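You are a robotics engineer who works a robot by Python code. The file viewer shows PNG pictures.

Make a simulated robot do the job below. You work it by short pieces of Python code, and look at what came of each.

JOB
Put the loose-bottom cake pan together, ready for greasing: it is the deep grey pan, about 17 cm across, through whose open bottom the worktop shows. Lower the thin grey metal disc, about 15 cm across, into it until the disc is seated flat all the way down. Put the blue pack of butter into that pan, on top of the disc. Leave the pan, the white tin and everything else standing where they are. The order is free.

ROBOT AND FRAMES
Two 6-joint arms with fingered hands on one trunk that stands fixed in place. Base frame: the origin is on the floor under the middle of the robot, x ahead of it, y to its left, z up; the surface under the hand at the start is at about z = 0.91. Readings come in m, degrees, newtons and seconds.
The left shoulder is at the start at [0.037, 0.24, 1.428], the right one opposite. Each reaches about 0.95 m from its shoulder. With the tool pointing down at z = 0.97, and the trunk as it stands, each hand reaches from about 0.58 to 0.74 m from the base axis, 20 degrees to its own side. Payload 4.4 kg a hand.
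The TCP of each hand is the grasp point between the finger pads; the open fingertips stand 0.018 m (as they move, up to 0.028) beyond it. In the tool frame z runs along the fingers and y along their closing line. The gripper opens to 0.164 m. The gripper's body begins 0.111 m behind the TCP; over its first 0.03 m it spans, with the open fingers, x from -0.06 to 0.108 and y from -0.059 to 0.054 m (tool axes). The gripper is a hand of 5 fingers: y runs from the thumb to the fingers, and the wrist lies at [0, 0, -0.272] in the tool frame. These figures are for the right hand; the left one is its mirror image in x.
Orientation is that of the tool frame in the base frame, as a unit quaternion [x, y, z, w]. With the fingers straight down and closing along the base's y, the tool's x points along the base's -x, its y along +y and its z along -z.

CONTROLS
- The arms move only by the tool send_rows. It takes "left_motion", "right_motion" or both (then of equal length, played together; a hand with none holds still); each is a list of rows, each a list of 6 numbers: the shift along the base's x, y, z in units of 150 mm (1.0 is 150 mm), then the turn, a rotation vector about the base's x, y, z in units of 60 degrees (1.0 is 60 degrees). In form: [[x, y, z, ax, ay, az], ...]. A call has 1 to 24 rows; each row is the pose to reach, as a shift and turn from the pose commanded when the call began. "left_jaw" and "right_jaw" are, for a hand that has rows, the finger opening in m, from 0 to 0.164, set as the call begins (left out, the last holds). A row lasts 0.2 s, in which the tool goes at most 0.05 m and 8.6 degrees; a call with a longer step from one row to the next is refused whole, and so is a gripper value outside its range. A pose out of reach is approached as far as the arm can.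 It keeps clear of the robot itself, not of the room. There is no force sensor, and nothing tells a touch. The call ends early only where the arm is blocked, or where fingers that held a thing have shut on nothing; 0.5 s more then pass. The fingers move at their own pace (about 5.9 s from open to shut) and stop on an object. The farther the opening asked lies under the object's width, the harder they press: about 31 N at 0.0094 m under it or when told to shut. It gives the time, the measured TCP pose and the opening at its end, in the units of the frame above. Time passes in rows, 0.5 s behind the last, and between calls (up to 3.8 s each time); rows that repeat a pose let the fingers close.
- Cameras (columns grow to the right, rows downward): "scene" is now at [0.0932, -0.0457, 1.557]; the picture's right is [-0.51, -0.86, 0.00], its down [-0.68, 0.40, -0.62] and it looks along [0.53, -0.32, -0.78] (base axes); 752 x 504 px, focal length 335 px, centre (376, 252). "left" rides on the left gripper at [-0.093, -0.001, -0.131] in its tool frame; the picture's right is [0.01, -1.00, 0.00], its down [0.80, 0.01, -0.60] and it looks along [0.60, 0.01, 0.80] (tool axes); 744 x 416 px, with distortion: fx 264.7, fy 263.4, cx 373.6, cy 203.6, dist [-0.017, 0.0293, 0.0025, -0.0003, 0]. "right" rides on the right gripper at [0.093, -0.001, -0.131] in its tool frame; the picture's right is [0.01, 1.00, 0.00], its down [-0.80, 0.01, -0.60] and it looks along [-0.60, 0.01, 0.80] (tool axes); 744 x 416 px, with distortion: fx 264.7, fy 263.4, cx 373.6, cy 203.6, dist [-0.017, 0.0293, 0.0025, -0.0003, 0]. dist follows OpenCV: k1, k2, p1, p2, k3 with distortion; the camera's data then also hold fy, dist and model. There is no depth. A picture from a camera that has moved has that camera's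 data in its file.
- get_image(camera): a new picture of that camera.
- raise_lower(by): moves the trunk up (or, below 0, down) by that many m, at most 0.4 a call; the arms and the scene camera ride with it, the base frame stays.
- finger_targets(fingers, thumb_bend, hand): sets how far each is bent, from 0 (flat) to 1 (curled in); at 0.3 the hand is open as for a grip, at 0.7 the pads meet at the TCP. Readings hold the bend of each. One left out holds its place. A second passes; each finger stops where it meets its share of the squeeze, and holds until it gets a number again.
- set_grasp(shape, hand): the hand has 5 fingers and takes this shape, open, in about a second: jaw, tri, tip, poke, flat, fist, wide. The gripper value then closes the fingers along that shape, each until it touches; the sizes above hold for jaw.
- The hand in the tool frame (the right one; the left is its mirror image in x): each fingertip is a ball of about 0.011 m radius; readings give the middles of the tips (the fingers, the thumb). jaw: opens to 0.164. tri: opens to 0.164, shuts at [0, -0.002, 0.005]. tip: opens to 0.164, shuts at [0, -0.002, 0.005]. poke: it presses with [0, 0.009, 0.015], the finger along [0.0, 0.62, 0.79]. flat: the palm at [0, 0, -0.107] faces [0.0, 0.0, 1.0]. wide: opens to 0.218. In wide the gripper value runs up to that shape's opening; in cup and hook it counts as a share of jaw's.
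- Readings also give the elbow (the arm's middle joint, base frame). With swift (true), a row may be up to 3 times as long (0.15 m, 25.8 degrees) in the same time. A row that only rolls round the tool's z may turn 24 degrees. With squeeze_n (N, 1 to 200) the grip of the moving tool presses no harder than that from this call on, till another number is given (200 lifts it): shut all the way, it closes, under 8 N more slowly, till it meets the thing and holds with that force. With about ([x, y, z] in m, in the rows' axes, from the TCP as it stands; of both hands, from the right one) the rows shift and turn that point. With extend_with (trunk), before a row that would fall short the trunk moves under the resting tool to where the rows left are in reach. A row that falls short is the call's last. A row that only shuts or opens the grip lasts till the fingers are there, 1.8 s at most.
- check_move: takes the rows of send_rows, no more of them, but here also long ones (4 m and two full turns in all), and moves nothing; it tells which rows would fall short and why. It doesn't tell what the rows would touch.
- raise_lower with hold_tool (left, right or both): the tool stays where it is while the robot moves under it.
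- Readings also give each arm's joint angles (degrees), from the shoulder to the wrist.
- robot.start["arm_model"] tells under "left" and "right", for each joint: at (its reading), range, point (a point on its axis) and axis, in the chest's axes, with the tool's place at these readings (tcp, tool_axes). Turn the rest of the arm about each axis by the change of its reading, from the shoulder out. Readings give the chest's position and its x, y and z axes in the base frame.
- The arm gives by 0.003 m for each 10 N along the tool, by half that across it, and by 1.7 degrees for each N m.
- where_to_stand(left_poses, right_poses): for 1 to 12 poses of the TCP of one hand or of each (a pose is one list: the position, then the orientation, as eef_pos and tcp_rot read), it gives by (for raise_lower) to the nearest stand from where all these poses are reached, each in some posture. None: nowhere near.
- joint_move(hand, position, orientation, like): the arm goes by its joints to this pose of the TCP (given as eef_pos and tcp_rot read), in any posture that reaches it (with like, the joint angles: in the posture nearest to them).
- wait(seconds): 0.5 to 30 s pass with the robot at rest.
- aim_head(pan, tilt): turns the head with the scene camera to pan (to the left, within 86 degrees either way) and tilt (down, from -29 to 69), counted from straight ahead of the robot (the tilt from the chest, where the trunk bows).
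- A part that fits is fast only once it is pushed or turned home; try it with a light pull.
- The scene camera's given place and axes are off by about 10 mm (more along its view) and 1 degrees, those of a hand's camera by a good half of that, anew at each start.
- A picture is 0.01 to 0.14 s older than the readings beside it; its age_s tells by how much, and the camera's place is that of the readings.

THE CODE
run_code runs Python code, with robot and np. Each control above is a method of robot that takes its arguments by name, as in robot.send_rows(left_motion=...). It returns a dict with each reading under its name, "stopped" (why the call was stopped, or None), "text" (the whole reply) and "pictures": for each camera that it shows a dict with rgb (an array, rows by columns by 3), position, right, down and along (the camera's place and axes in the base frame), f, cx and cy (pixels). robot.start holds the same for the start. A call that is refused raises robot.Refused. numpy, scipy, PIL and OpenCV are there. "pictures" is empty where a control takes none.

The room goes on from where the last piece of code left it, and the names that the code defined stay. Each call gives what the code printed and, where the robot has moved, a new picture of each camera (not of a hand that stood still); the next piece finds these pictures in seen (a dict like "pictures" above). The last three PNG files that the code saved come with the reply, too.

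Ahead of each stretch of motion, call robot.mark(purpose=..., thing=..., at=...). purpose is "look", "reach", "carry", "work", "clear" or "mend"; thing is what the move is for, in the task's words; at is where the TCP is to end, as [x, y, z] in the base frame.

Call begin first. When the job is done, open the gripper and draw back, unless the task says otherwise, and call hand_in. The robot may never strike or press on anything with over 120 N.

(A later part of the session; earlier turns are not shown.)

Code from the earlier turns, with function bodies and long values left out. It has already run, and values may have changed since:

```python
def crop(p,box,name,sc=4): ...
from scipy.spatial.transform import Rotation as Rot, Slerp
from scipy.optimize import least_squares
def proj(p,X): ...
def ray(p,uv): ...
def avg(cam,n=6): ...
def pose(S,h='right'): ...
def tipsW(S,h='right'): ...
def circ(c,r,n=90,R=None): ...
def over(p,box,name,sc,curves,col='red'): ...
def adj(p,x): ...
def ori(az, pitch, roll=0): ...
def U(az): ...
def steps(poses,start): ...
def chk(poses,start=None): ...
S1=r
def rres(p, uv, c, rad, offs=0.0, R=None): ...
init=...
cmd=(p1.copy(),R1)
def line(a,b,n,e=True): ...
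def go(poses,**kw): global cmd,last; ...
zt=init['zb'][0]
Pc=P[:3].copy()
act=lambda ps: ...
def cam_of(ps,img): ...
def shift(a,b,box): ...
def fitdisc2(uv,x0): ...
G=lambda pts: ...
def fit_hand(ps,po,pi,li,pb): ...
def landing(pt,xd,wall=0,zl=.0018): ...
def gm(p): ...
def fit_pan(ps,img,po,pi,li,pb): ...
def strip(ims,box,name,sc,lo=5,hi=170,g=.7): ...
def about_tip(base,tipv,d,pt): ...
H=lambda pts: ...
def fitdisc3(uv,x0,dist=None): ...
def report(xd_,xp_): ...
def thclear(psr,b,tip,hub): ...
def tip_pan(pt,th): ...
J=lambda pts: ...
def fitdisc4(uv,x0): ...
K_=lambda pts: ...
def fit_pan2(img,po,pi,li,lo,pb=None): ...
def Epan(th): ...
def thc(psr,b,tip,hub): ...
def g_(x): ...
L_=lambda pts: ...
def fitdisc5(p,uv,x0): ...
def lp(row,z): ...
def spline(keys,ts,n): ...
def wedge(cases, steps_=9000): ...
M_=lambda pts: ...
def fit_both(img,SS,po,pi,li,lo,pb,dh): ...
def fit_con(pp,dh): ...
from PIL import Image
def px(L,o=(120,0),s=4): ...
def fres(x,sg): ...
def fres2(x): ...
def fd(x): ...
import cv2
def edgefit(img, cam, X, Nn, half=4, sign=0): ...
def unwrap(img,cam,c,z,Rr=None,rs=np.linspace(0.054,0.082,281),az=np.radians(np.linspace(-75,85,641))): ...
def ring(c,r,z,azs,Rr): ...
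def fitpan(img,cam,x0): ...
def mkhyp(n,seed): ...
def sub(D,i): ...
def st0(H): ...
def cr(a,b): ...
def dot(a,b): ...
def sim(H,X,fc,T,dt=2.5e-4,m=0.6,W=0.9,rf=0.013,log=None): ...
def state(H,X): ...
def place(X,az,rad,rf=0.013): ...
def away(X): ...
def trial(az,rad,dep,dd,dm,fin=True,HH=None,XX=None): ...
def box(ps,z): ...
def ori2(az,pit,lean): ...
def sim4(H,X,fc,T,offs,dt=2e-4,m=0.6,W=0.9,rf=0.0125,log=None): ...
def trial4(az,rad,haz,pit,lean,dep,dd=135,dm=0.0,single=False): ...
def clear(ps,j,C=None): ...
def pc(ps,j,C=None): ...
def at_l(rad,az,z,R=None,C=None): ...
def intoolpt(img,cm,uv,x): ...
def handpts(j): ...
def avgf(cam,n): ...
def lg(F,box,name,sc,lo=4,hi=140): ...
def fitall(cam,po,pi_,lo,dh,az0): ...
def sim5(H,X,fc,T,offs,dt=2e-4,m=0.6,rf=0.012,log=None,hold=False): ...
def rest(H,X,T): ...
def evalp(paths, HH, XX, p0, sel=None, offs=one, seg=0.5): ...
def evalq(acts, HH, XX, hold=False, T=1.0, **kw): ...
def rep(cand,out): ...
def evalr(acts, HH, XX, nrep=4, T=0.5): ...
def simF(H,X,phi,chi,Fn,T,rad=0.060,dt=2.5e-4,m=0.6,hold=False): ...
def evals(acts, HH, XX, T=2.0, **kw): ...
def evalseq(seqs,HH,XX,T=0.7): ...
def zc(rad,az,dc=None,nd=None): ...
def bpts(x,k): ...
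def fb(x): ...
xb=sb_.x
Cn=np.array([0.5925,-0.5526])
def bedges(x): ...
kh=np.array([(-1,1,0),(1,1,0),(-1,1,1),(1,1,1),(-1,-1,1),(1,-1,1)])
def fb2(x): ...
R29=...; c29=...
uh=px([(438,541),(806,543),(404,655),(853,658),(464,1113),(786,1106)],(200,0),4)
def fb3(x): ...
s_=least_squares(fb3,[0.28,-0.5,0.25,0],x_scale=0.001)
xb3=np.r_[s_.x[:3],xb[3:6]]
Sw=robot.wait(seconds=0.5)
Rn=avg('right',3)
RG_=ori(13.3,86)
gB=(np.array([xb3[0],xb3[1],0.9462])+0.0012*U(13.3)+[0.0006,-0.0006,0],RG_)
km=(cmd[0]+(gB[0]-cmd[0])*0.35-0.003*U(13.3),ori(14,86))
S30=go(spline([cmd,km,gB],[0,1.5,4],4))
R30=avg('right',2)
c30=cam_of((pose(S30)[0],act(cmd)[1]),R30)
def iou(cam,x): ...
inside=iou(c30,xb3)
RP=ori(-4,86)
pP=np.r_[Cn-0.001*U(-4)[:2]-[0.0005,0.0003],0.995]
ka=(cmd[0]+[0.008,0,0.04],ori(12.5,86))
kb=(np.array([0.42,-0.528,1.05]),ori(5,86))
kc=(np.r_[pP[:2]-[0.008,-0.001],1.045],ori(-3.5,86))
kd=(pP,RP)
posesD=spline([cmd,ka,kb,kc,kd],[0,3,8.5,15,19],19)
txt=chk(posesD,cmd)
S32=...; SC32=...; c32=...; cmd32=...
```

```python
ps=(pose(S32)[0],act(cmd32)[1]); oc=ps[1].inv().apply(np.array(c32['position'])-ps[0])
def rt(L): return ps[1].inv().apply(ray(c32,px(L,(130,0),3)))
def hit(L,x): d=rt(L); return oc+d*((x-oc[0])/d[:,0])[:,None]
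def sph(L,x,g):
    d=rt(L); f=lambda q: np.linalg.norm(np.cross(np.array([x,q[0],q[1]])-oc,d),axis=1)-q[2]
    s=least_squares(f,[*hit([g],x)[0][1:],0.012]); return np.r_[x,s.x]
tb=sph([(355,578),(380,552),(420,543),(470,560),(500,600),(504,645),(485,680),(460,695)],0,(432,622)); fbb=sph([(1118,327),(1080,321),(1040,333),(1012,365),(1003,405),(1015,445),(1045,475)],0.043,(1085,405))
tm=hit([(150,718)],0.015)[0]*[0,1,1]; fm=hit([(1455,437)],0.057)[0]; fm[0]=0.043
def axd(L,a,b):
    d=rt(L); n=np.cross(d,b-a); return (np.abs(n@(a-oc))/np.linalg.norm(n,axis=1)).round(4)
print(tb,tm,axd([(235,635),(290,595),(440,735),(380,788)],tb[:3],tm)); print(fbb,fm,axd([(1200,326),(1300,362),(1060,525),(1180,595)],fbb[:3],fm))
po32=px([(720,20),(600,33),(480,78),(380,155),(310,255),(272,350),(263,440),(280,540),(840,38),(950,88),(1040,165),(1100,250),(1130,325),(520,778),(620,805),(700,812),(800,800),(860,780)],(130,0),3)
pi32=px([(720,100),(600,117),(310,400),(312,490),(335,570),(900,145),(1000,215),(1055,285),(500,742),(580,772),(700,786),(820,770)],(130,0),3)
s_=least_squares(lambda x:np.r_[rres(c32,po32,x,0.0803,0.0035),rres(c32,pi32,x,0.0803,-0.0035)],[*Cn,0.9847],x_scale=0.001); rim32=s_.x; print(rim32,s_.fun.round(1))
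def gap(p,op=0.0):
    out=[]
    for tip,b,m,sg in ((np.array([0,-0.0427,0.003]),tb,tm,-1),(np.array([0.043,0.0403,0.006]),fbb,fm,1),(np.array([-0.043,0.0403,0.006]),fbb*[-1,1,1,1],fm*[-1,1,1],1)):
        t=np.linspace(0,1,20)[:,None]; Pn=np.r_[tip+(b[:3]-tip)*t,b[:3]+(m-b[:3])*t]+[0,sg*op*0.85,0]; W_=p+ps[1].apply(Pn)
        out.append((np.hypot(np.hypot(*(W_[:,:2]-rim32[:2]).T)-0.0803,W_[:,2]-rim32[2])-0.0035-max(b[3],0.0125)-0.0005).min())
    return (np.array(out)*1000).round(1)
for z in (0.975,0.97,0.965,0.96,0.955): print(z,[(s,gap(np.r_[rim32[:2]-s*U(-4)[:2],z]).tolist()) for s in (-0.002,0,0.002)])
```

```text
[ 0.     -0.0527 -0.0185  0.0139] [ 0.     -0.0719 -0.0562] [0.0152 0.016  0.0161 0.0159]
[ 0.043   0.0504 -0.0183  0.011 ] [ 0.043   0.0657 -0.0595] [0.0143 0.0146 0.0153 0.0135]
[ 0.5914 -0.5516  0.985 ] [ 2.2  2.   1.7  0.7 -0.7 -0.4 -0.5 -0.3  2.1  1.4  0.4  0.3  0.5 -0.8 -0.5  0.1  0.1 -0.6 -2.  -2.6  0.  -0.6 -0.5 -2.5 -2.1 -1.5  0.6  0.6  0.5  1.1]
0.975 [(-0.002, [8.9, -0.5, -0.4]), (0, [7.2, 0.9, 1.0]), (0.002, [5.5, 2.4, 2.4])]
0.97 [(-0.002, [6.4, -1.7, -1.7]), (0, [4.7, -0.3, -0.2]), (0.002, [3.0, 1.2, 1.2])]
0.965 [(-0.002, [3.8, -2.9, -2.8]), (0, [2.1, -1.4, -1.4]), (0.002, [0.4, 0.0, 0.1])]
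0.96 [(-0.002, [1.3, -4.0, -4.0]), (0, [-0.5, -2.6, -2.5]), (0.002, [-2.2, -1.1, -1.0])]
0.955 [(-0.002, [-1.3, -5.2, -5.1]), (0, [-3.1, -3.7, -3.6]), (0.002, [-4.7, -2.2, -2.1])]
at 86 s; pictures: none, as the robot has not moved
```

```python
pT=np.r_[rim32[:2]-0.0027*U(-4)[:2],0.970]-[0.0016,0.0004,-0.0012]
robot.mark(purpose='carry',thing='blue pack of butter',at=[float(x) for x in pT])
S33=go(line(cmd,(pT,RP),5))
R33=avg('right',2)
if S33['stopped'] is None and abs(S33['right_eef_pos'][2]-0.970)<0.003:
    robot.mark(purpose='clear',thing='blue pack of butter',at=[float(x) for x in pT])
    S34=go([cmd],right_jaw=0.063)
    R34=avg('right',3); SC34=avg('scene',4)
    strip([R33,R34],(170,0,560,310),'r.png',2)
    strip([SC32,SC34],(400,110,510,230),'s.png',7,5,230,0.8)
```

```text
t 87.7 stopped None
  right_eef_pos [0.5893, -0.5515, 0.972]
  right_tcp_rot [0.73, 0.683, 0.025, 0.025]
  right_gripper_width 0.058
  right_bend [0.56, 0.56]
  right_fingertips [[0.0432, 0.0402, 0.0061], [0.014, 0.0407, 0.0062], [-0.015, 0.04, 0.0051], [-0.0431, 0.0402, 0.0054], [0.0003, -0.0427, 0.0028]]
  right_joint angles [36.0, 42.3, 0.0, 53.6, 37.7, -92.0, -9.5]
  err [0.0022 0.0003 0.0008] [ 0.1309 -0.0578  0.1945]
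t 88.6 stopped None
  right_eef_pos [0.5898, -0.5526, 0.9727]
  right_tcp_rot [0.73, 0.683, 0.026, 0.025]
  right_gripper_width 0.0611
  right_bend [0.55, 0.55]
  right_fingertips [[0.0426, 0.0422, 0.0057], [0.014, 0.0422, 0.0066], [-0.0141, 0.0417, 0.006], [-0.0427, 0.0423, 0.0058], [-0.0002, -0.0444, 0.0029]]
  right_joint angles [36.2, 42.3, 0.0, 53.4, 37.7, -91.9, -9.6]
  err [ 0.0027 -0.0008  0.0015] [ 0.209  -0.1415  0.1974]
at 89 s; pictures: scene, right, r.png, s.png
```

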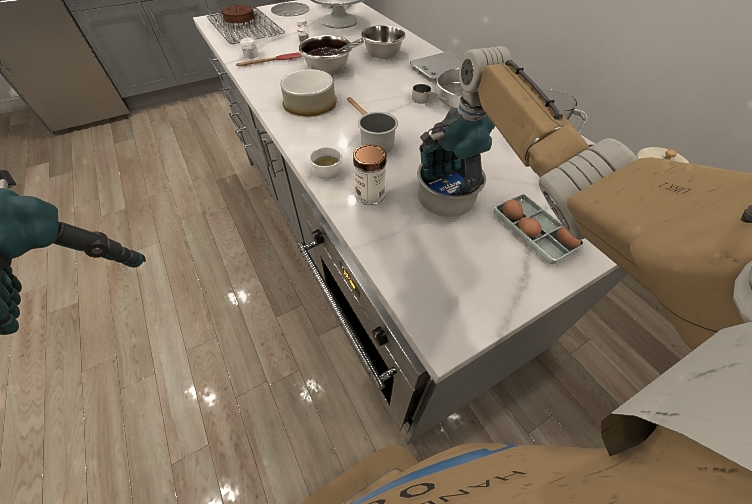

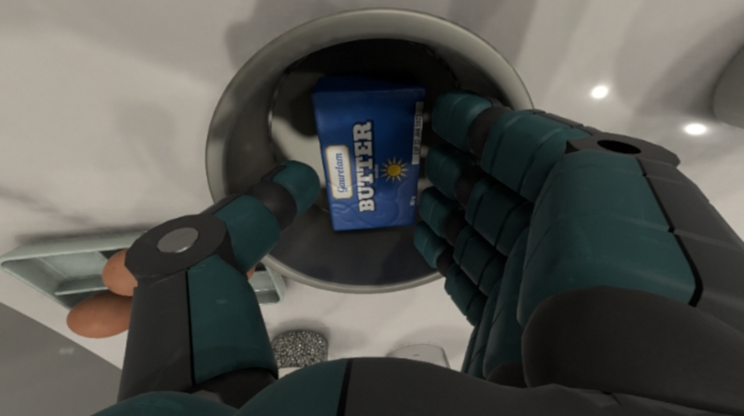

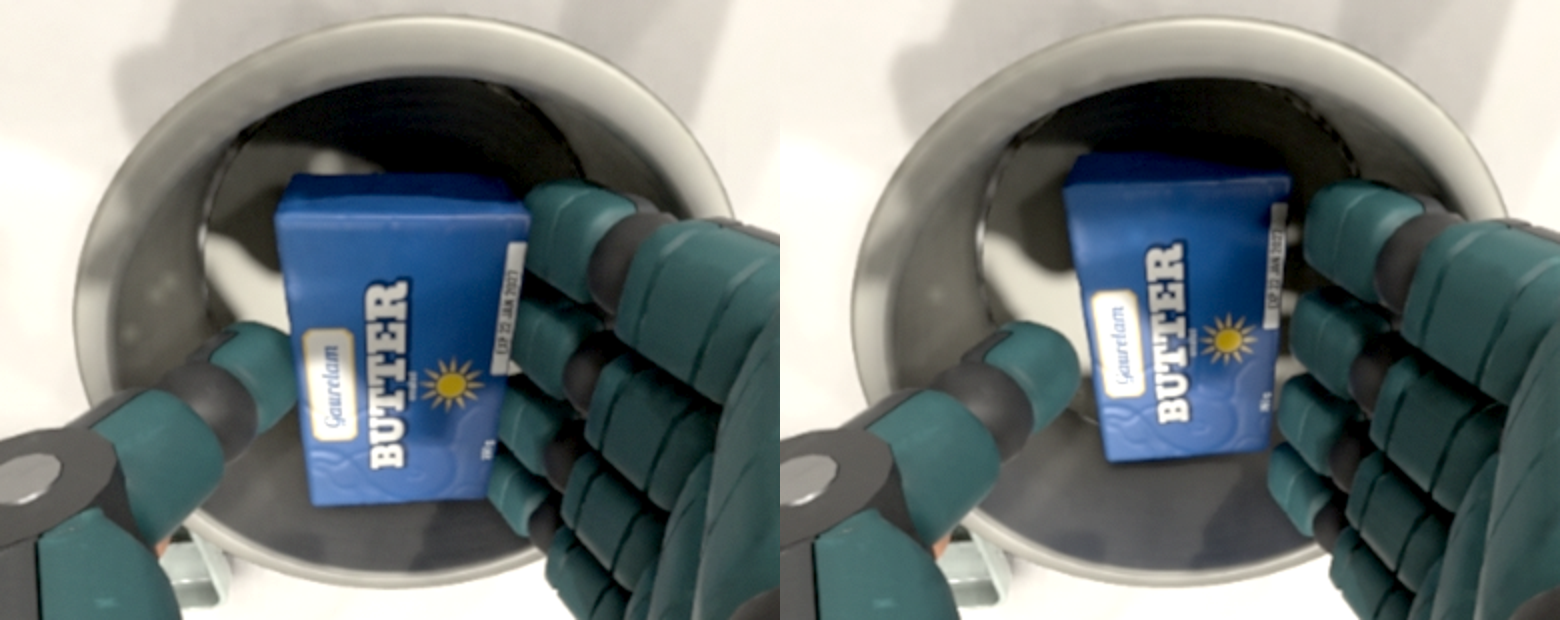

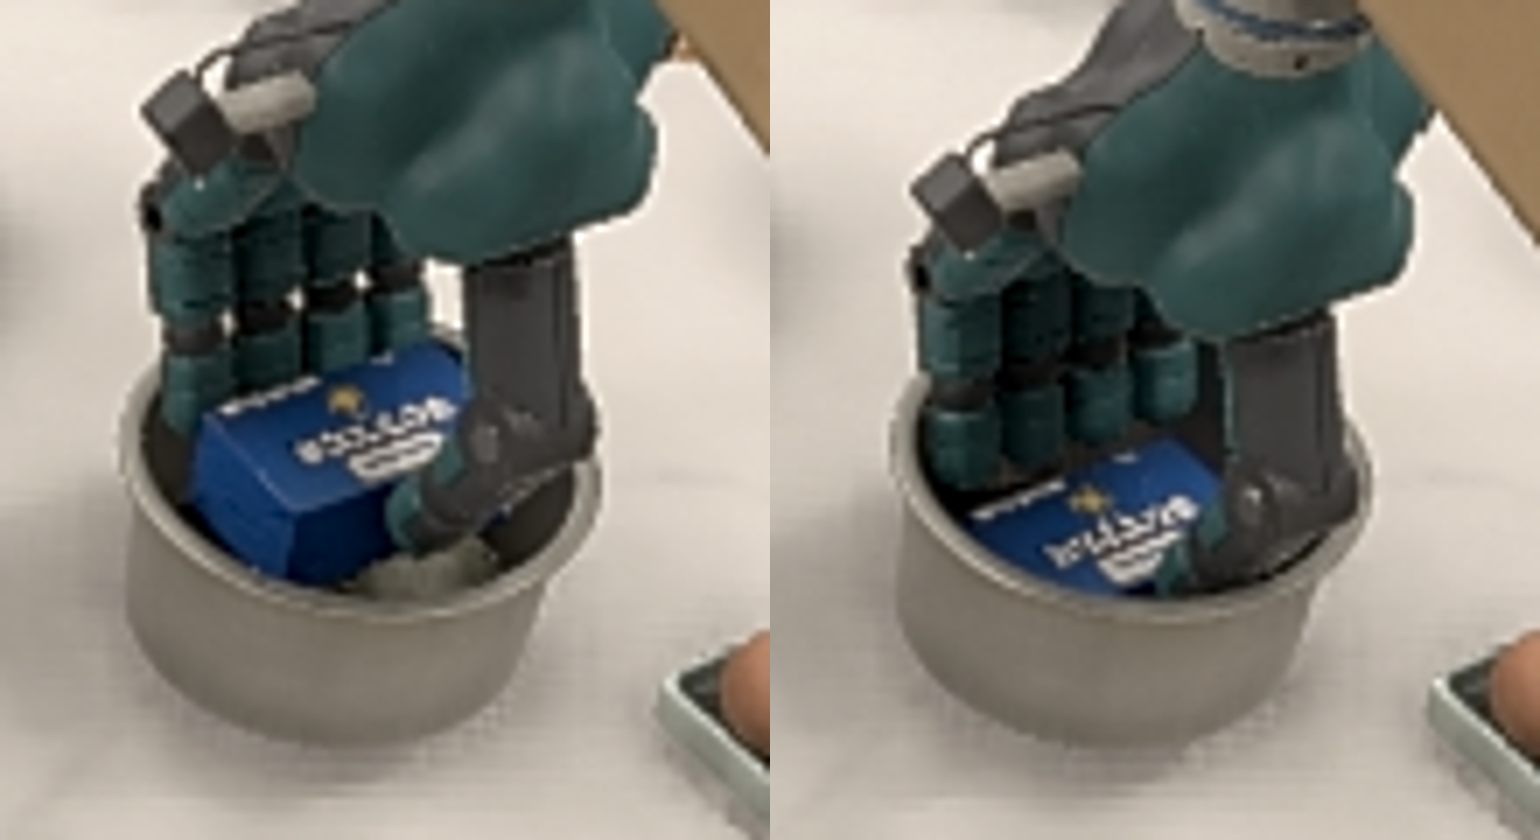

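```python
p0=cmd[0].copy(); pEnd=np.array([0.50,-0.50,1.11])
robot.mark(purpose='clear',thing='loose-bottom cake pan',at=[float(x) for x in pEnd])
S35=go([(p0+[0.001,0,dz],RP) for dz in (0.001,0.006,0.020,0.040,0.054)],right_jaw=0.054)
SC35=avg('scene',2); sh=shift(SC32,SC35,(412,196,480,218)); print('pan shift',sh)
if np.linalg.norm(sh)<1.5:
    S36=go(spline([cmd,(cmd[0]+[-0.02,0.01,0.04],RP),(pEnd,ori(-4,84))],[0,3,8],8),right_jaw=0.10)
    R36=avg('right',6); SC36=avg('scene',6); c36=cam_of((pose(S36)[0],act(cmd)[1]),R36)
    crop(gm(R36),(330,60,620,280),'r.png',5)
    crop(gm(SC36),(330,110,600,280),'s.png',5)
```

```text
t 89.7 stopped stopped in row 4 (right hand): the held thing left the tool; the commanded pose is now the measured one
  right_eef_pos [0.5891, -0.5518, 1.0019]
  right_tcp_rot [0.73, 0.683, 0.026, 0.025]
  right_gripper_width 0.0522
  right_bend [0.57, 0.57]
  right_fingertips [[0.0433, 0.0365, 0.0068], [0.0149, 0.0367, 0.0068], [-0.0142, 0.0369, 0.0068], [-0.0426, 0.0374, 0.0069], [-0.0003, -0.0391, 0.0034]]
  right_joint angles [36.5, 44.1, 0.0, 57.2, 39.1, -95.7, -7.9]
time: 89.7
left_eef_pos: [0.6532, 0.2416, 1.0285]
left_tcp_rot: [0.0, 1.0, 0.001, -0.002]
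left_gripper_width: 0.1638
left_shape: jaw
left_bend: [0.3, 0.3]
left_fingertips: [[-0.0433, 0.0927, 0.0058], [-0.014, 0.0931, 0.0059], [0.0144, 0.0919, 0.0063], [0.043, 0.093, 0.0061], [0.0003, -0.0968, 0.0033]]
left_joint angles: [50.3, 13.8, 0.0, 60.3, 15.9, -108.8, 98.1]
left_elbow: [0.3271, 0.2792, 1.229]
right_eef_pos: [0.5891, -0.5518, 1.0019]
right_tcp_rot: [0.73, 0.683, 0.026, 0.025]
right_gripper_width: 0.0522
right_shape: jaw
right_bend: [0.57, 0.57]
right_fingertips: [[0.0433, 0.0365, 0.0068], [0.0149, 0.0367, 0.0068], [-0.0142, 0.0369, 0.0068], [-0.0426, 0.0374, 0.0069], [-0.0003, -0.0391, 0.0034]]
right_joint angles: [36.5, 44.1, 0.0, 57.2, 39.1, -95.7, -7.9]
right_elbow: [0.2448, -0.4604, 1.2486]
right joints allow a turn about the tool's z of: [180.0, -160.0]
trunk travel left (down, up): [-0.671, 0.07]
chest position: [0.0112, -0.0029, 1.4196]
chest axes: [[1.0, 0.0, -0.0085], [0.0, 1.0, 0.0018], [0.0085, -0.0018, 1.0]]
head pan, tilt: [-30.5, 51.3]
stopped in row 4 (right hand): the held thing left the tool; the commanded pose is now the measured one
pan shift [0.1404 0.0426]
t 91.9 stopped None
  right_eef_pos [0.5009, -0.5, 1.1094]
  right_tcp_rot [0.731, 0.68, 0.034, 0.039]
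  right_gripper_width 0.0991
  right_bend [0.46, 0.46]
  right_fingertips [[0.0426, 0.0611, 0.007], [0.0141, 0.0613, 0.0068], [-0.0144, 0.0607, 0.0076], [-0.0428, 0.0607, 0.0066], [0.0003, -0.0645, 0.003]]
  right_joint angles [22.8, 58.0, 0.0, 95.4, 59.3, -108.3, 15.6]
  err [ 0.0009  0.     -0.0006] [-0.1856  0.0832 -0.1501]
at 92 s; pictures: scene, right, r.png, s.png
```

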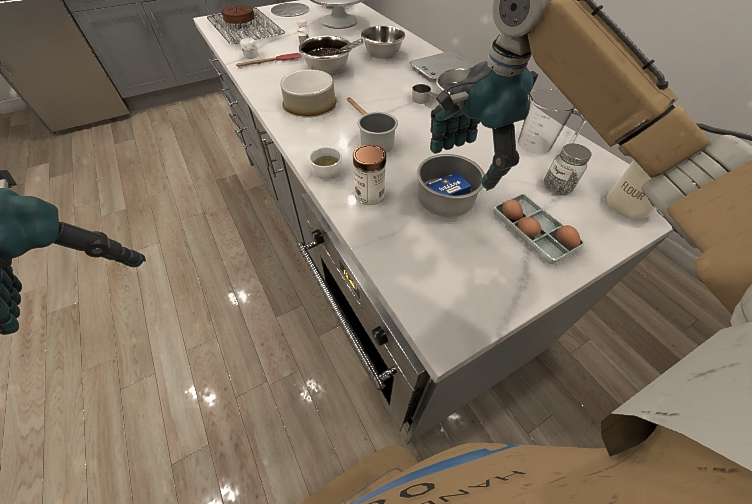

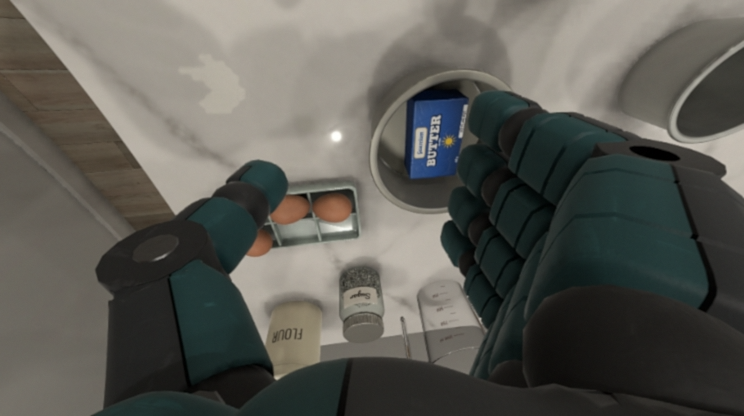

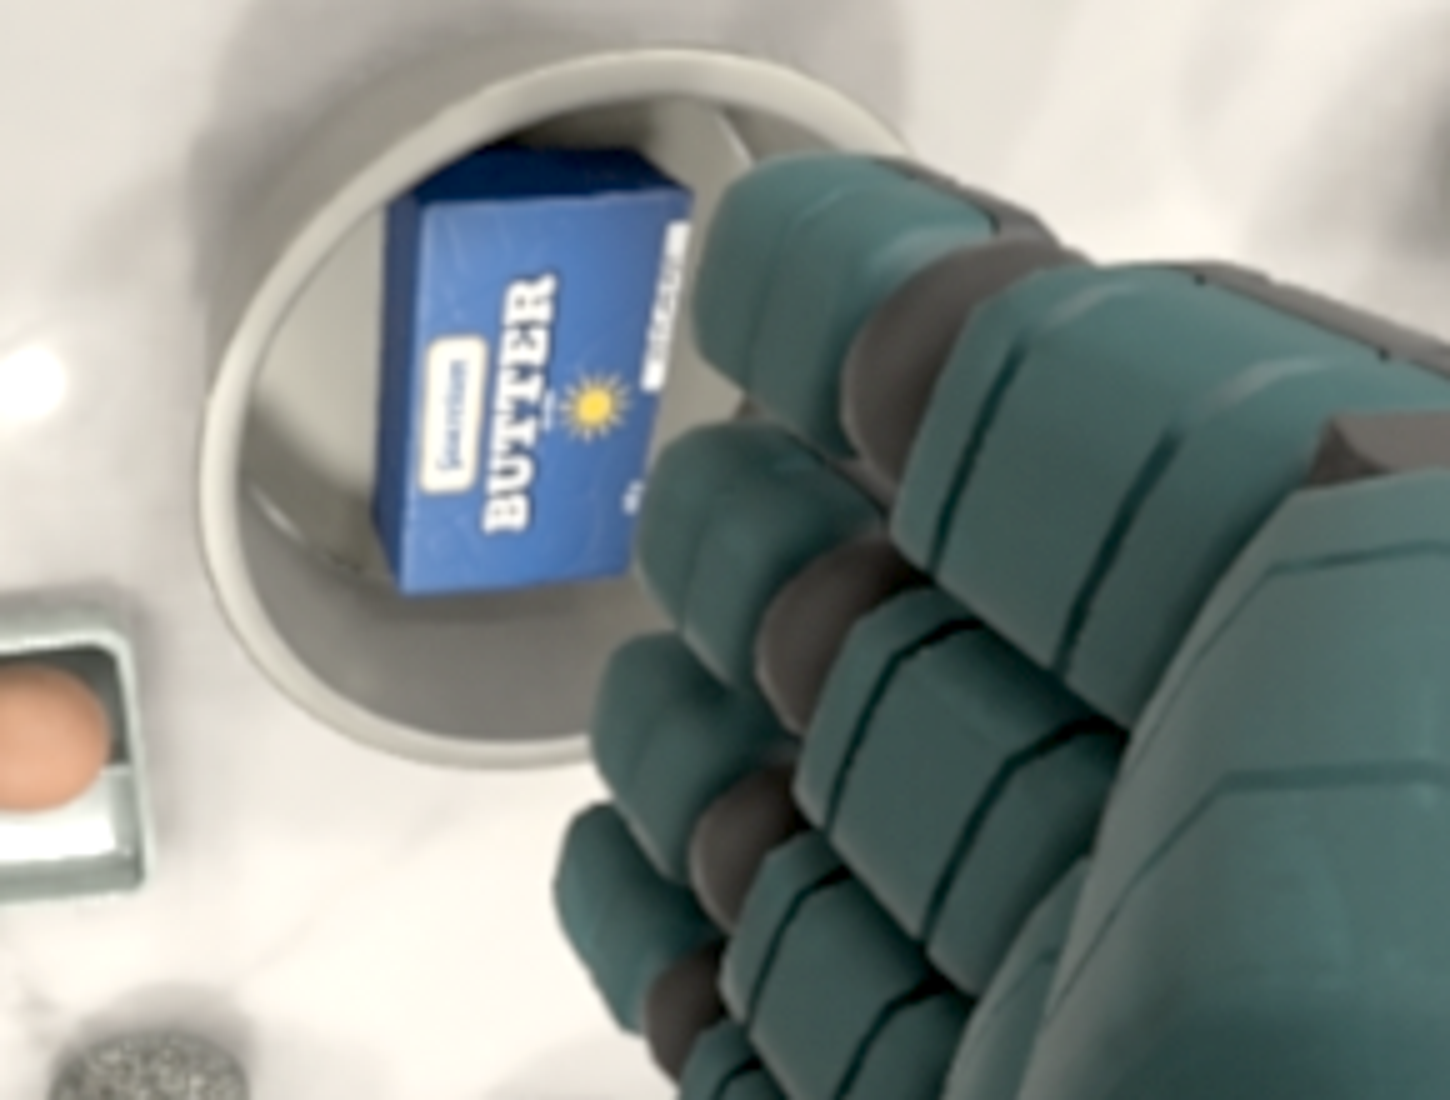

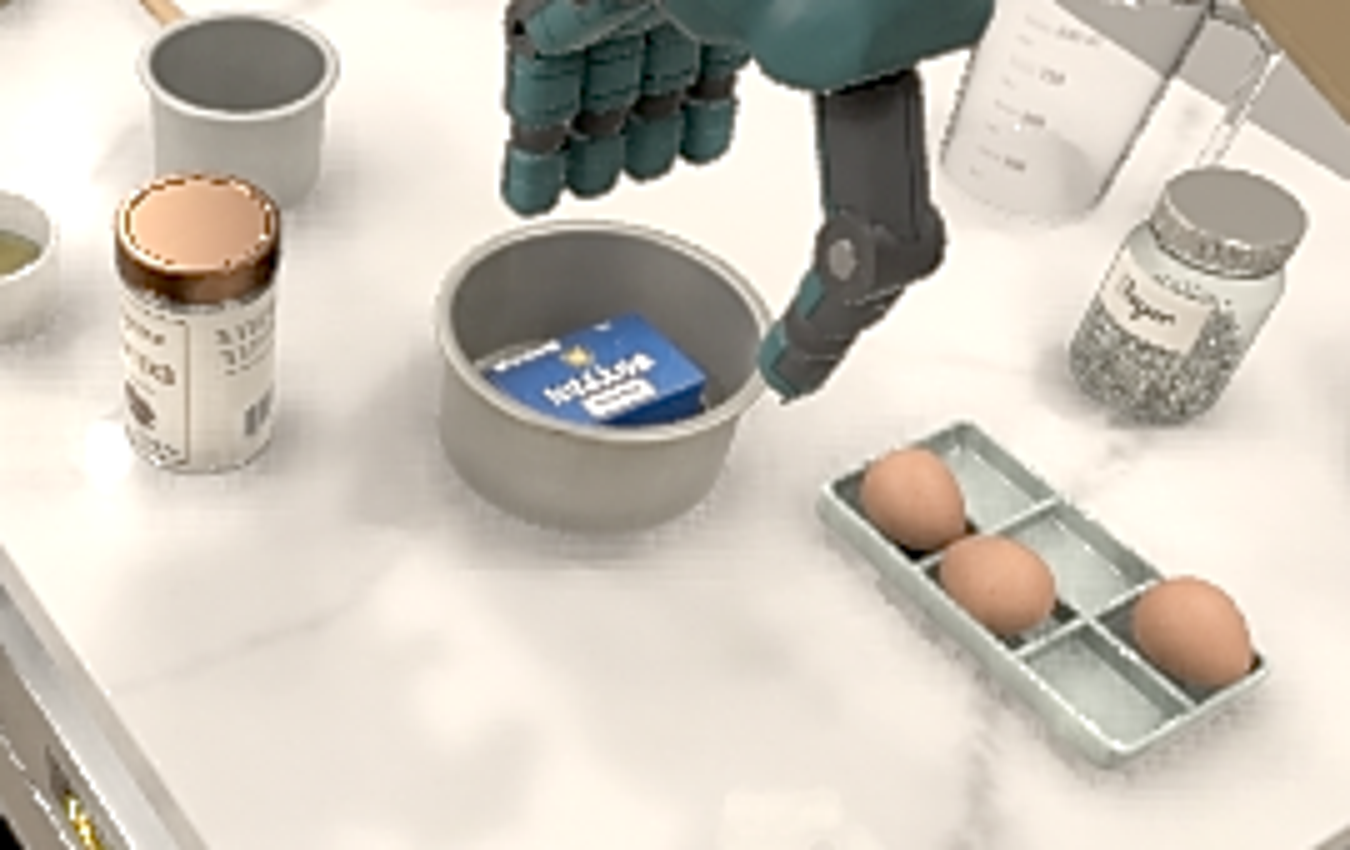

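```python
o=(330,60)
uh=px([(424,203),(694,190),(402,597),(631,575),(372,515),(630,147)],o,5); kh=np.array([(-1,1,1),(1,1,1),(-1,-1,1),(1,-1,1),(-1,-1,0),(1,1,0)])
def bp(x,k): return x[:3]+Rot.from_rotvec(x[3:6]).apply(k*[xb[3]/2,xb[4]/2,xb[5]])
s_=least_squares(lambda x:(proj(c36,bp(x,kh))-uh).ravel(),[0.59,-0.55,0.915,0,0,0],x_scale=0.001); print('butter base',s_.x[:3],'above worktop',s_.x[2]-zt,np.degrees(s_.x[3:]),s_.fun.round(1))
st=robot.start['pictures']['scene']
print('pan vs before lift',shift(SC32,SC36,(412,196,478,218)),'ref',shift(SC32,SC36,(300,140,400,215)))
s36=adj(SC36,init['xs'])
over(gm(s36),(400,135,500,225),'s.png',8,[circ(Pc,0.0803,90)])
over(gm(c36),(330,60,620,280),'r.png',4,[circ(np.r_[rim32[:2],zt+0.003],0.0725,90)])
try:
    ref=S1['pictures']['scene']
except Exception: ref=st
print(ref['along'],SC36['along'])
Image.fromarray(np.hstack([ref['rgb'],SC36['rgb']])).save('cmp.png')
```

```text
butter base [ 0.5923 -0.5512  0.9139] above worktop 0.0026169319849171924 [-1.2817  0.0388 -1.0103] [-0.2  0.6  0.3 -0.3 -0.1 -1.  -0.5 -0.4 -0.1  1.4  0.5 -0.2]
pan vs before lift [-0.1616  1.5738] ref [-0.1617 -0.0481]
[ 0.5342 -0.3167 -0.7838] [ 0.5332 -0.3162 -0.7847]
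at 92 s; pictures: s.png, r.png, cmp.png
```

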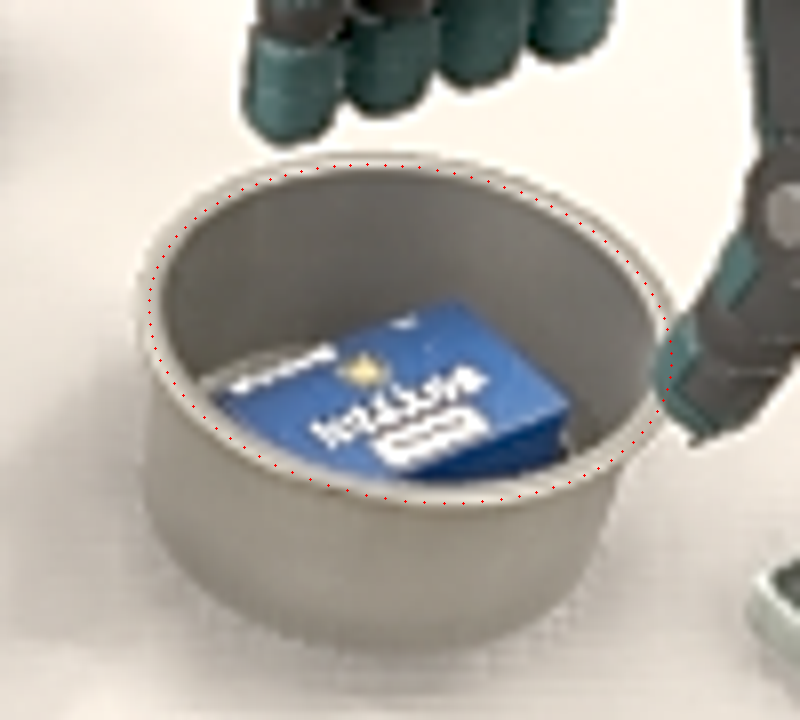

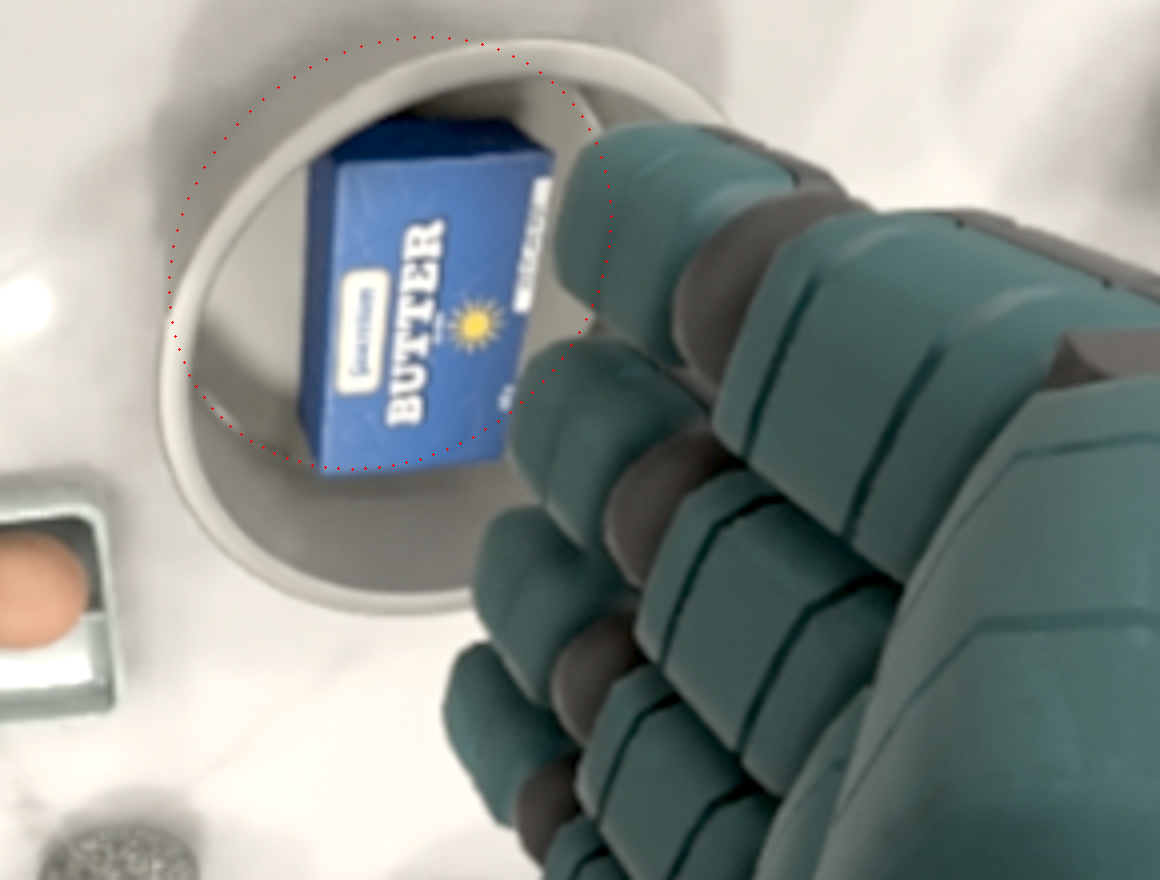

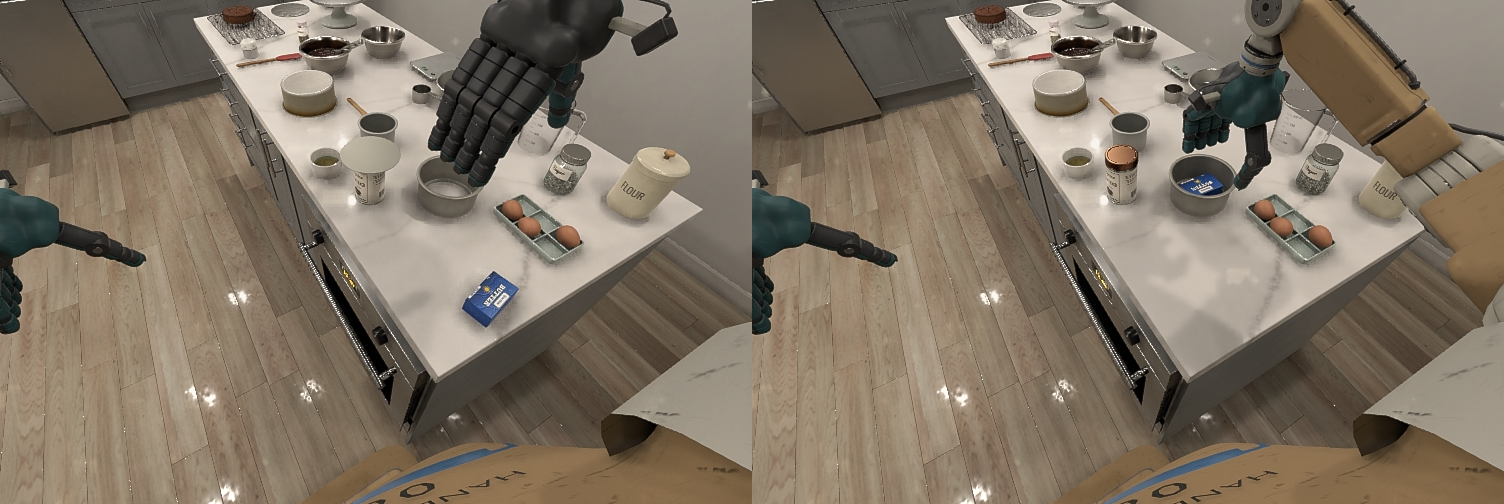

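Request:
hand_in()

```text
Handed in.
```

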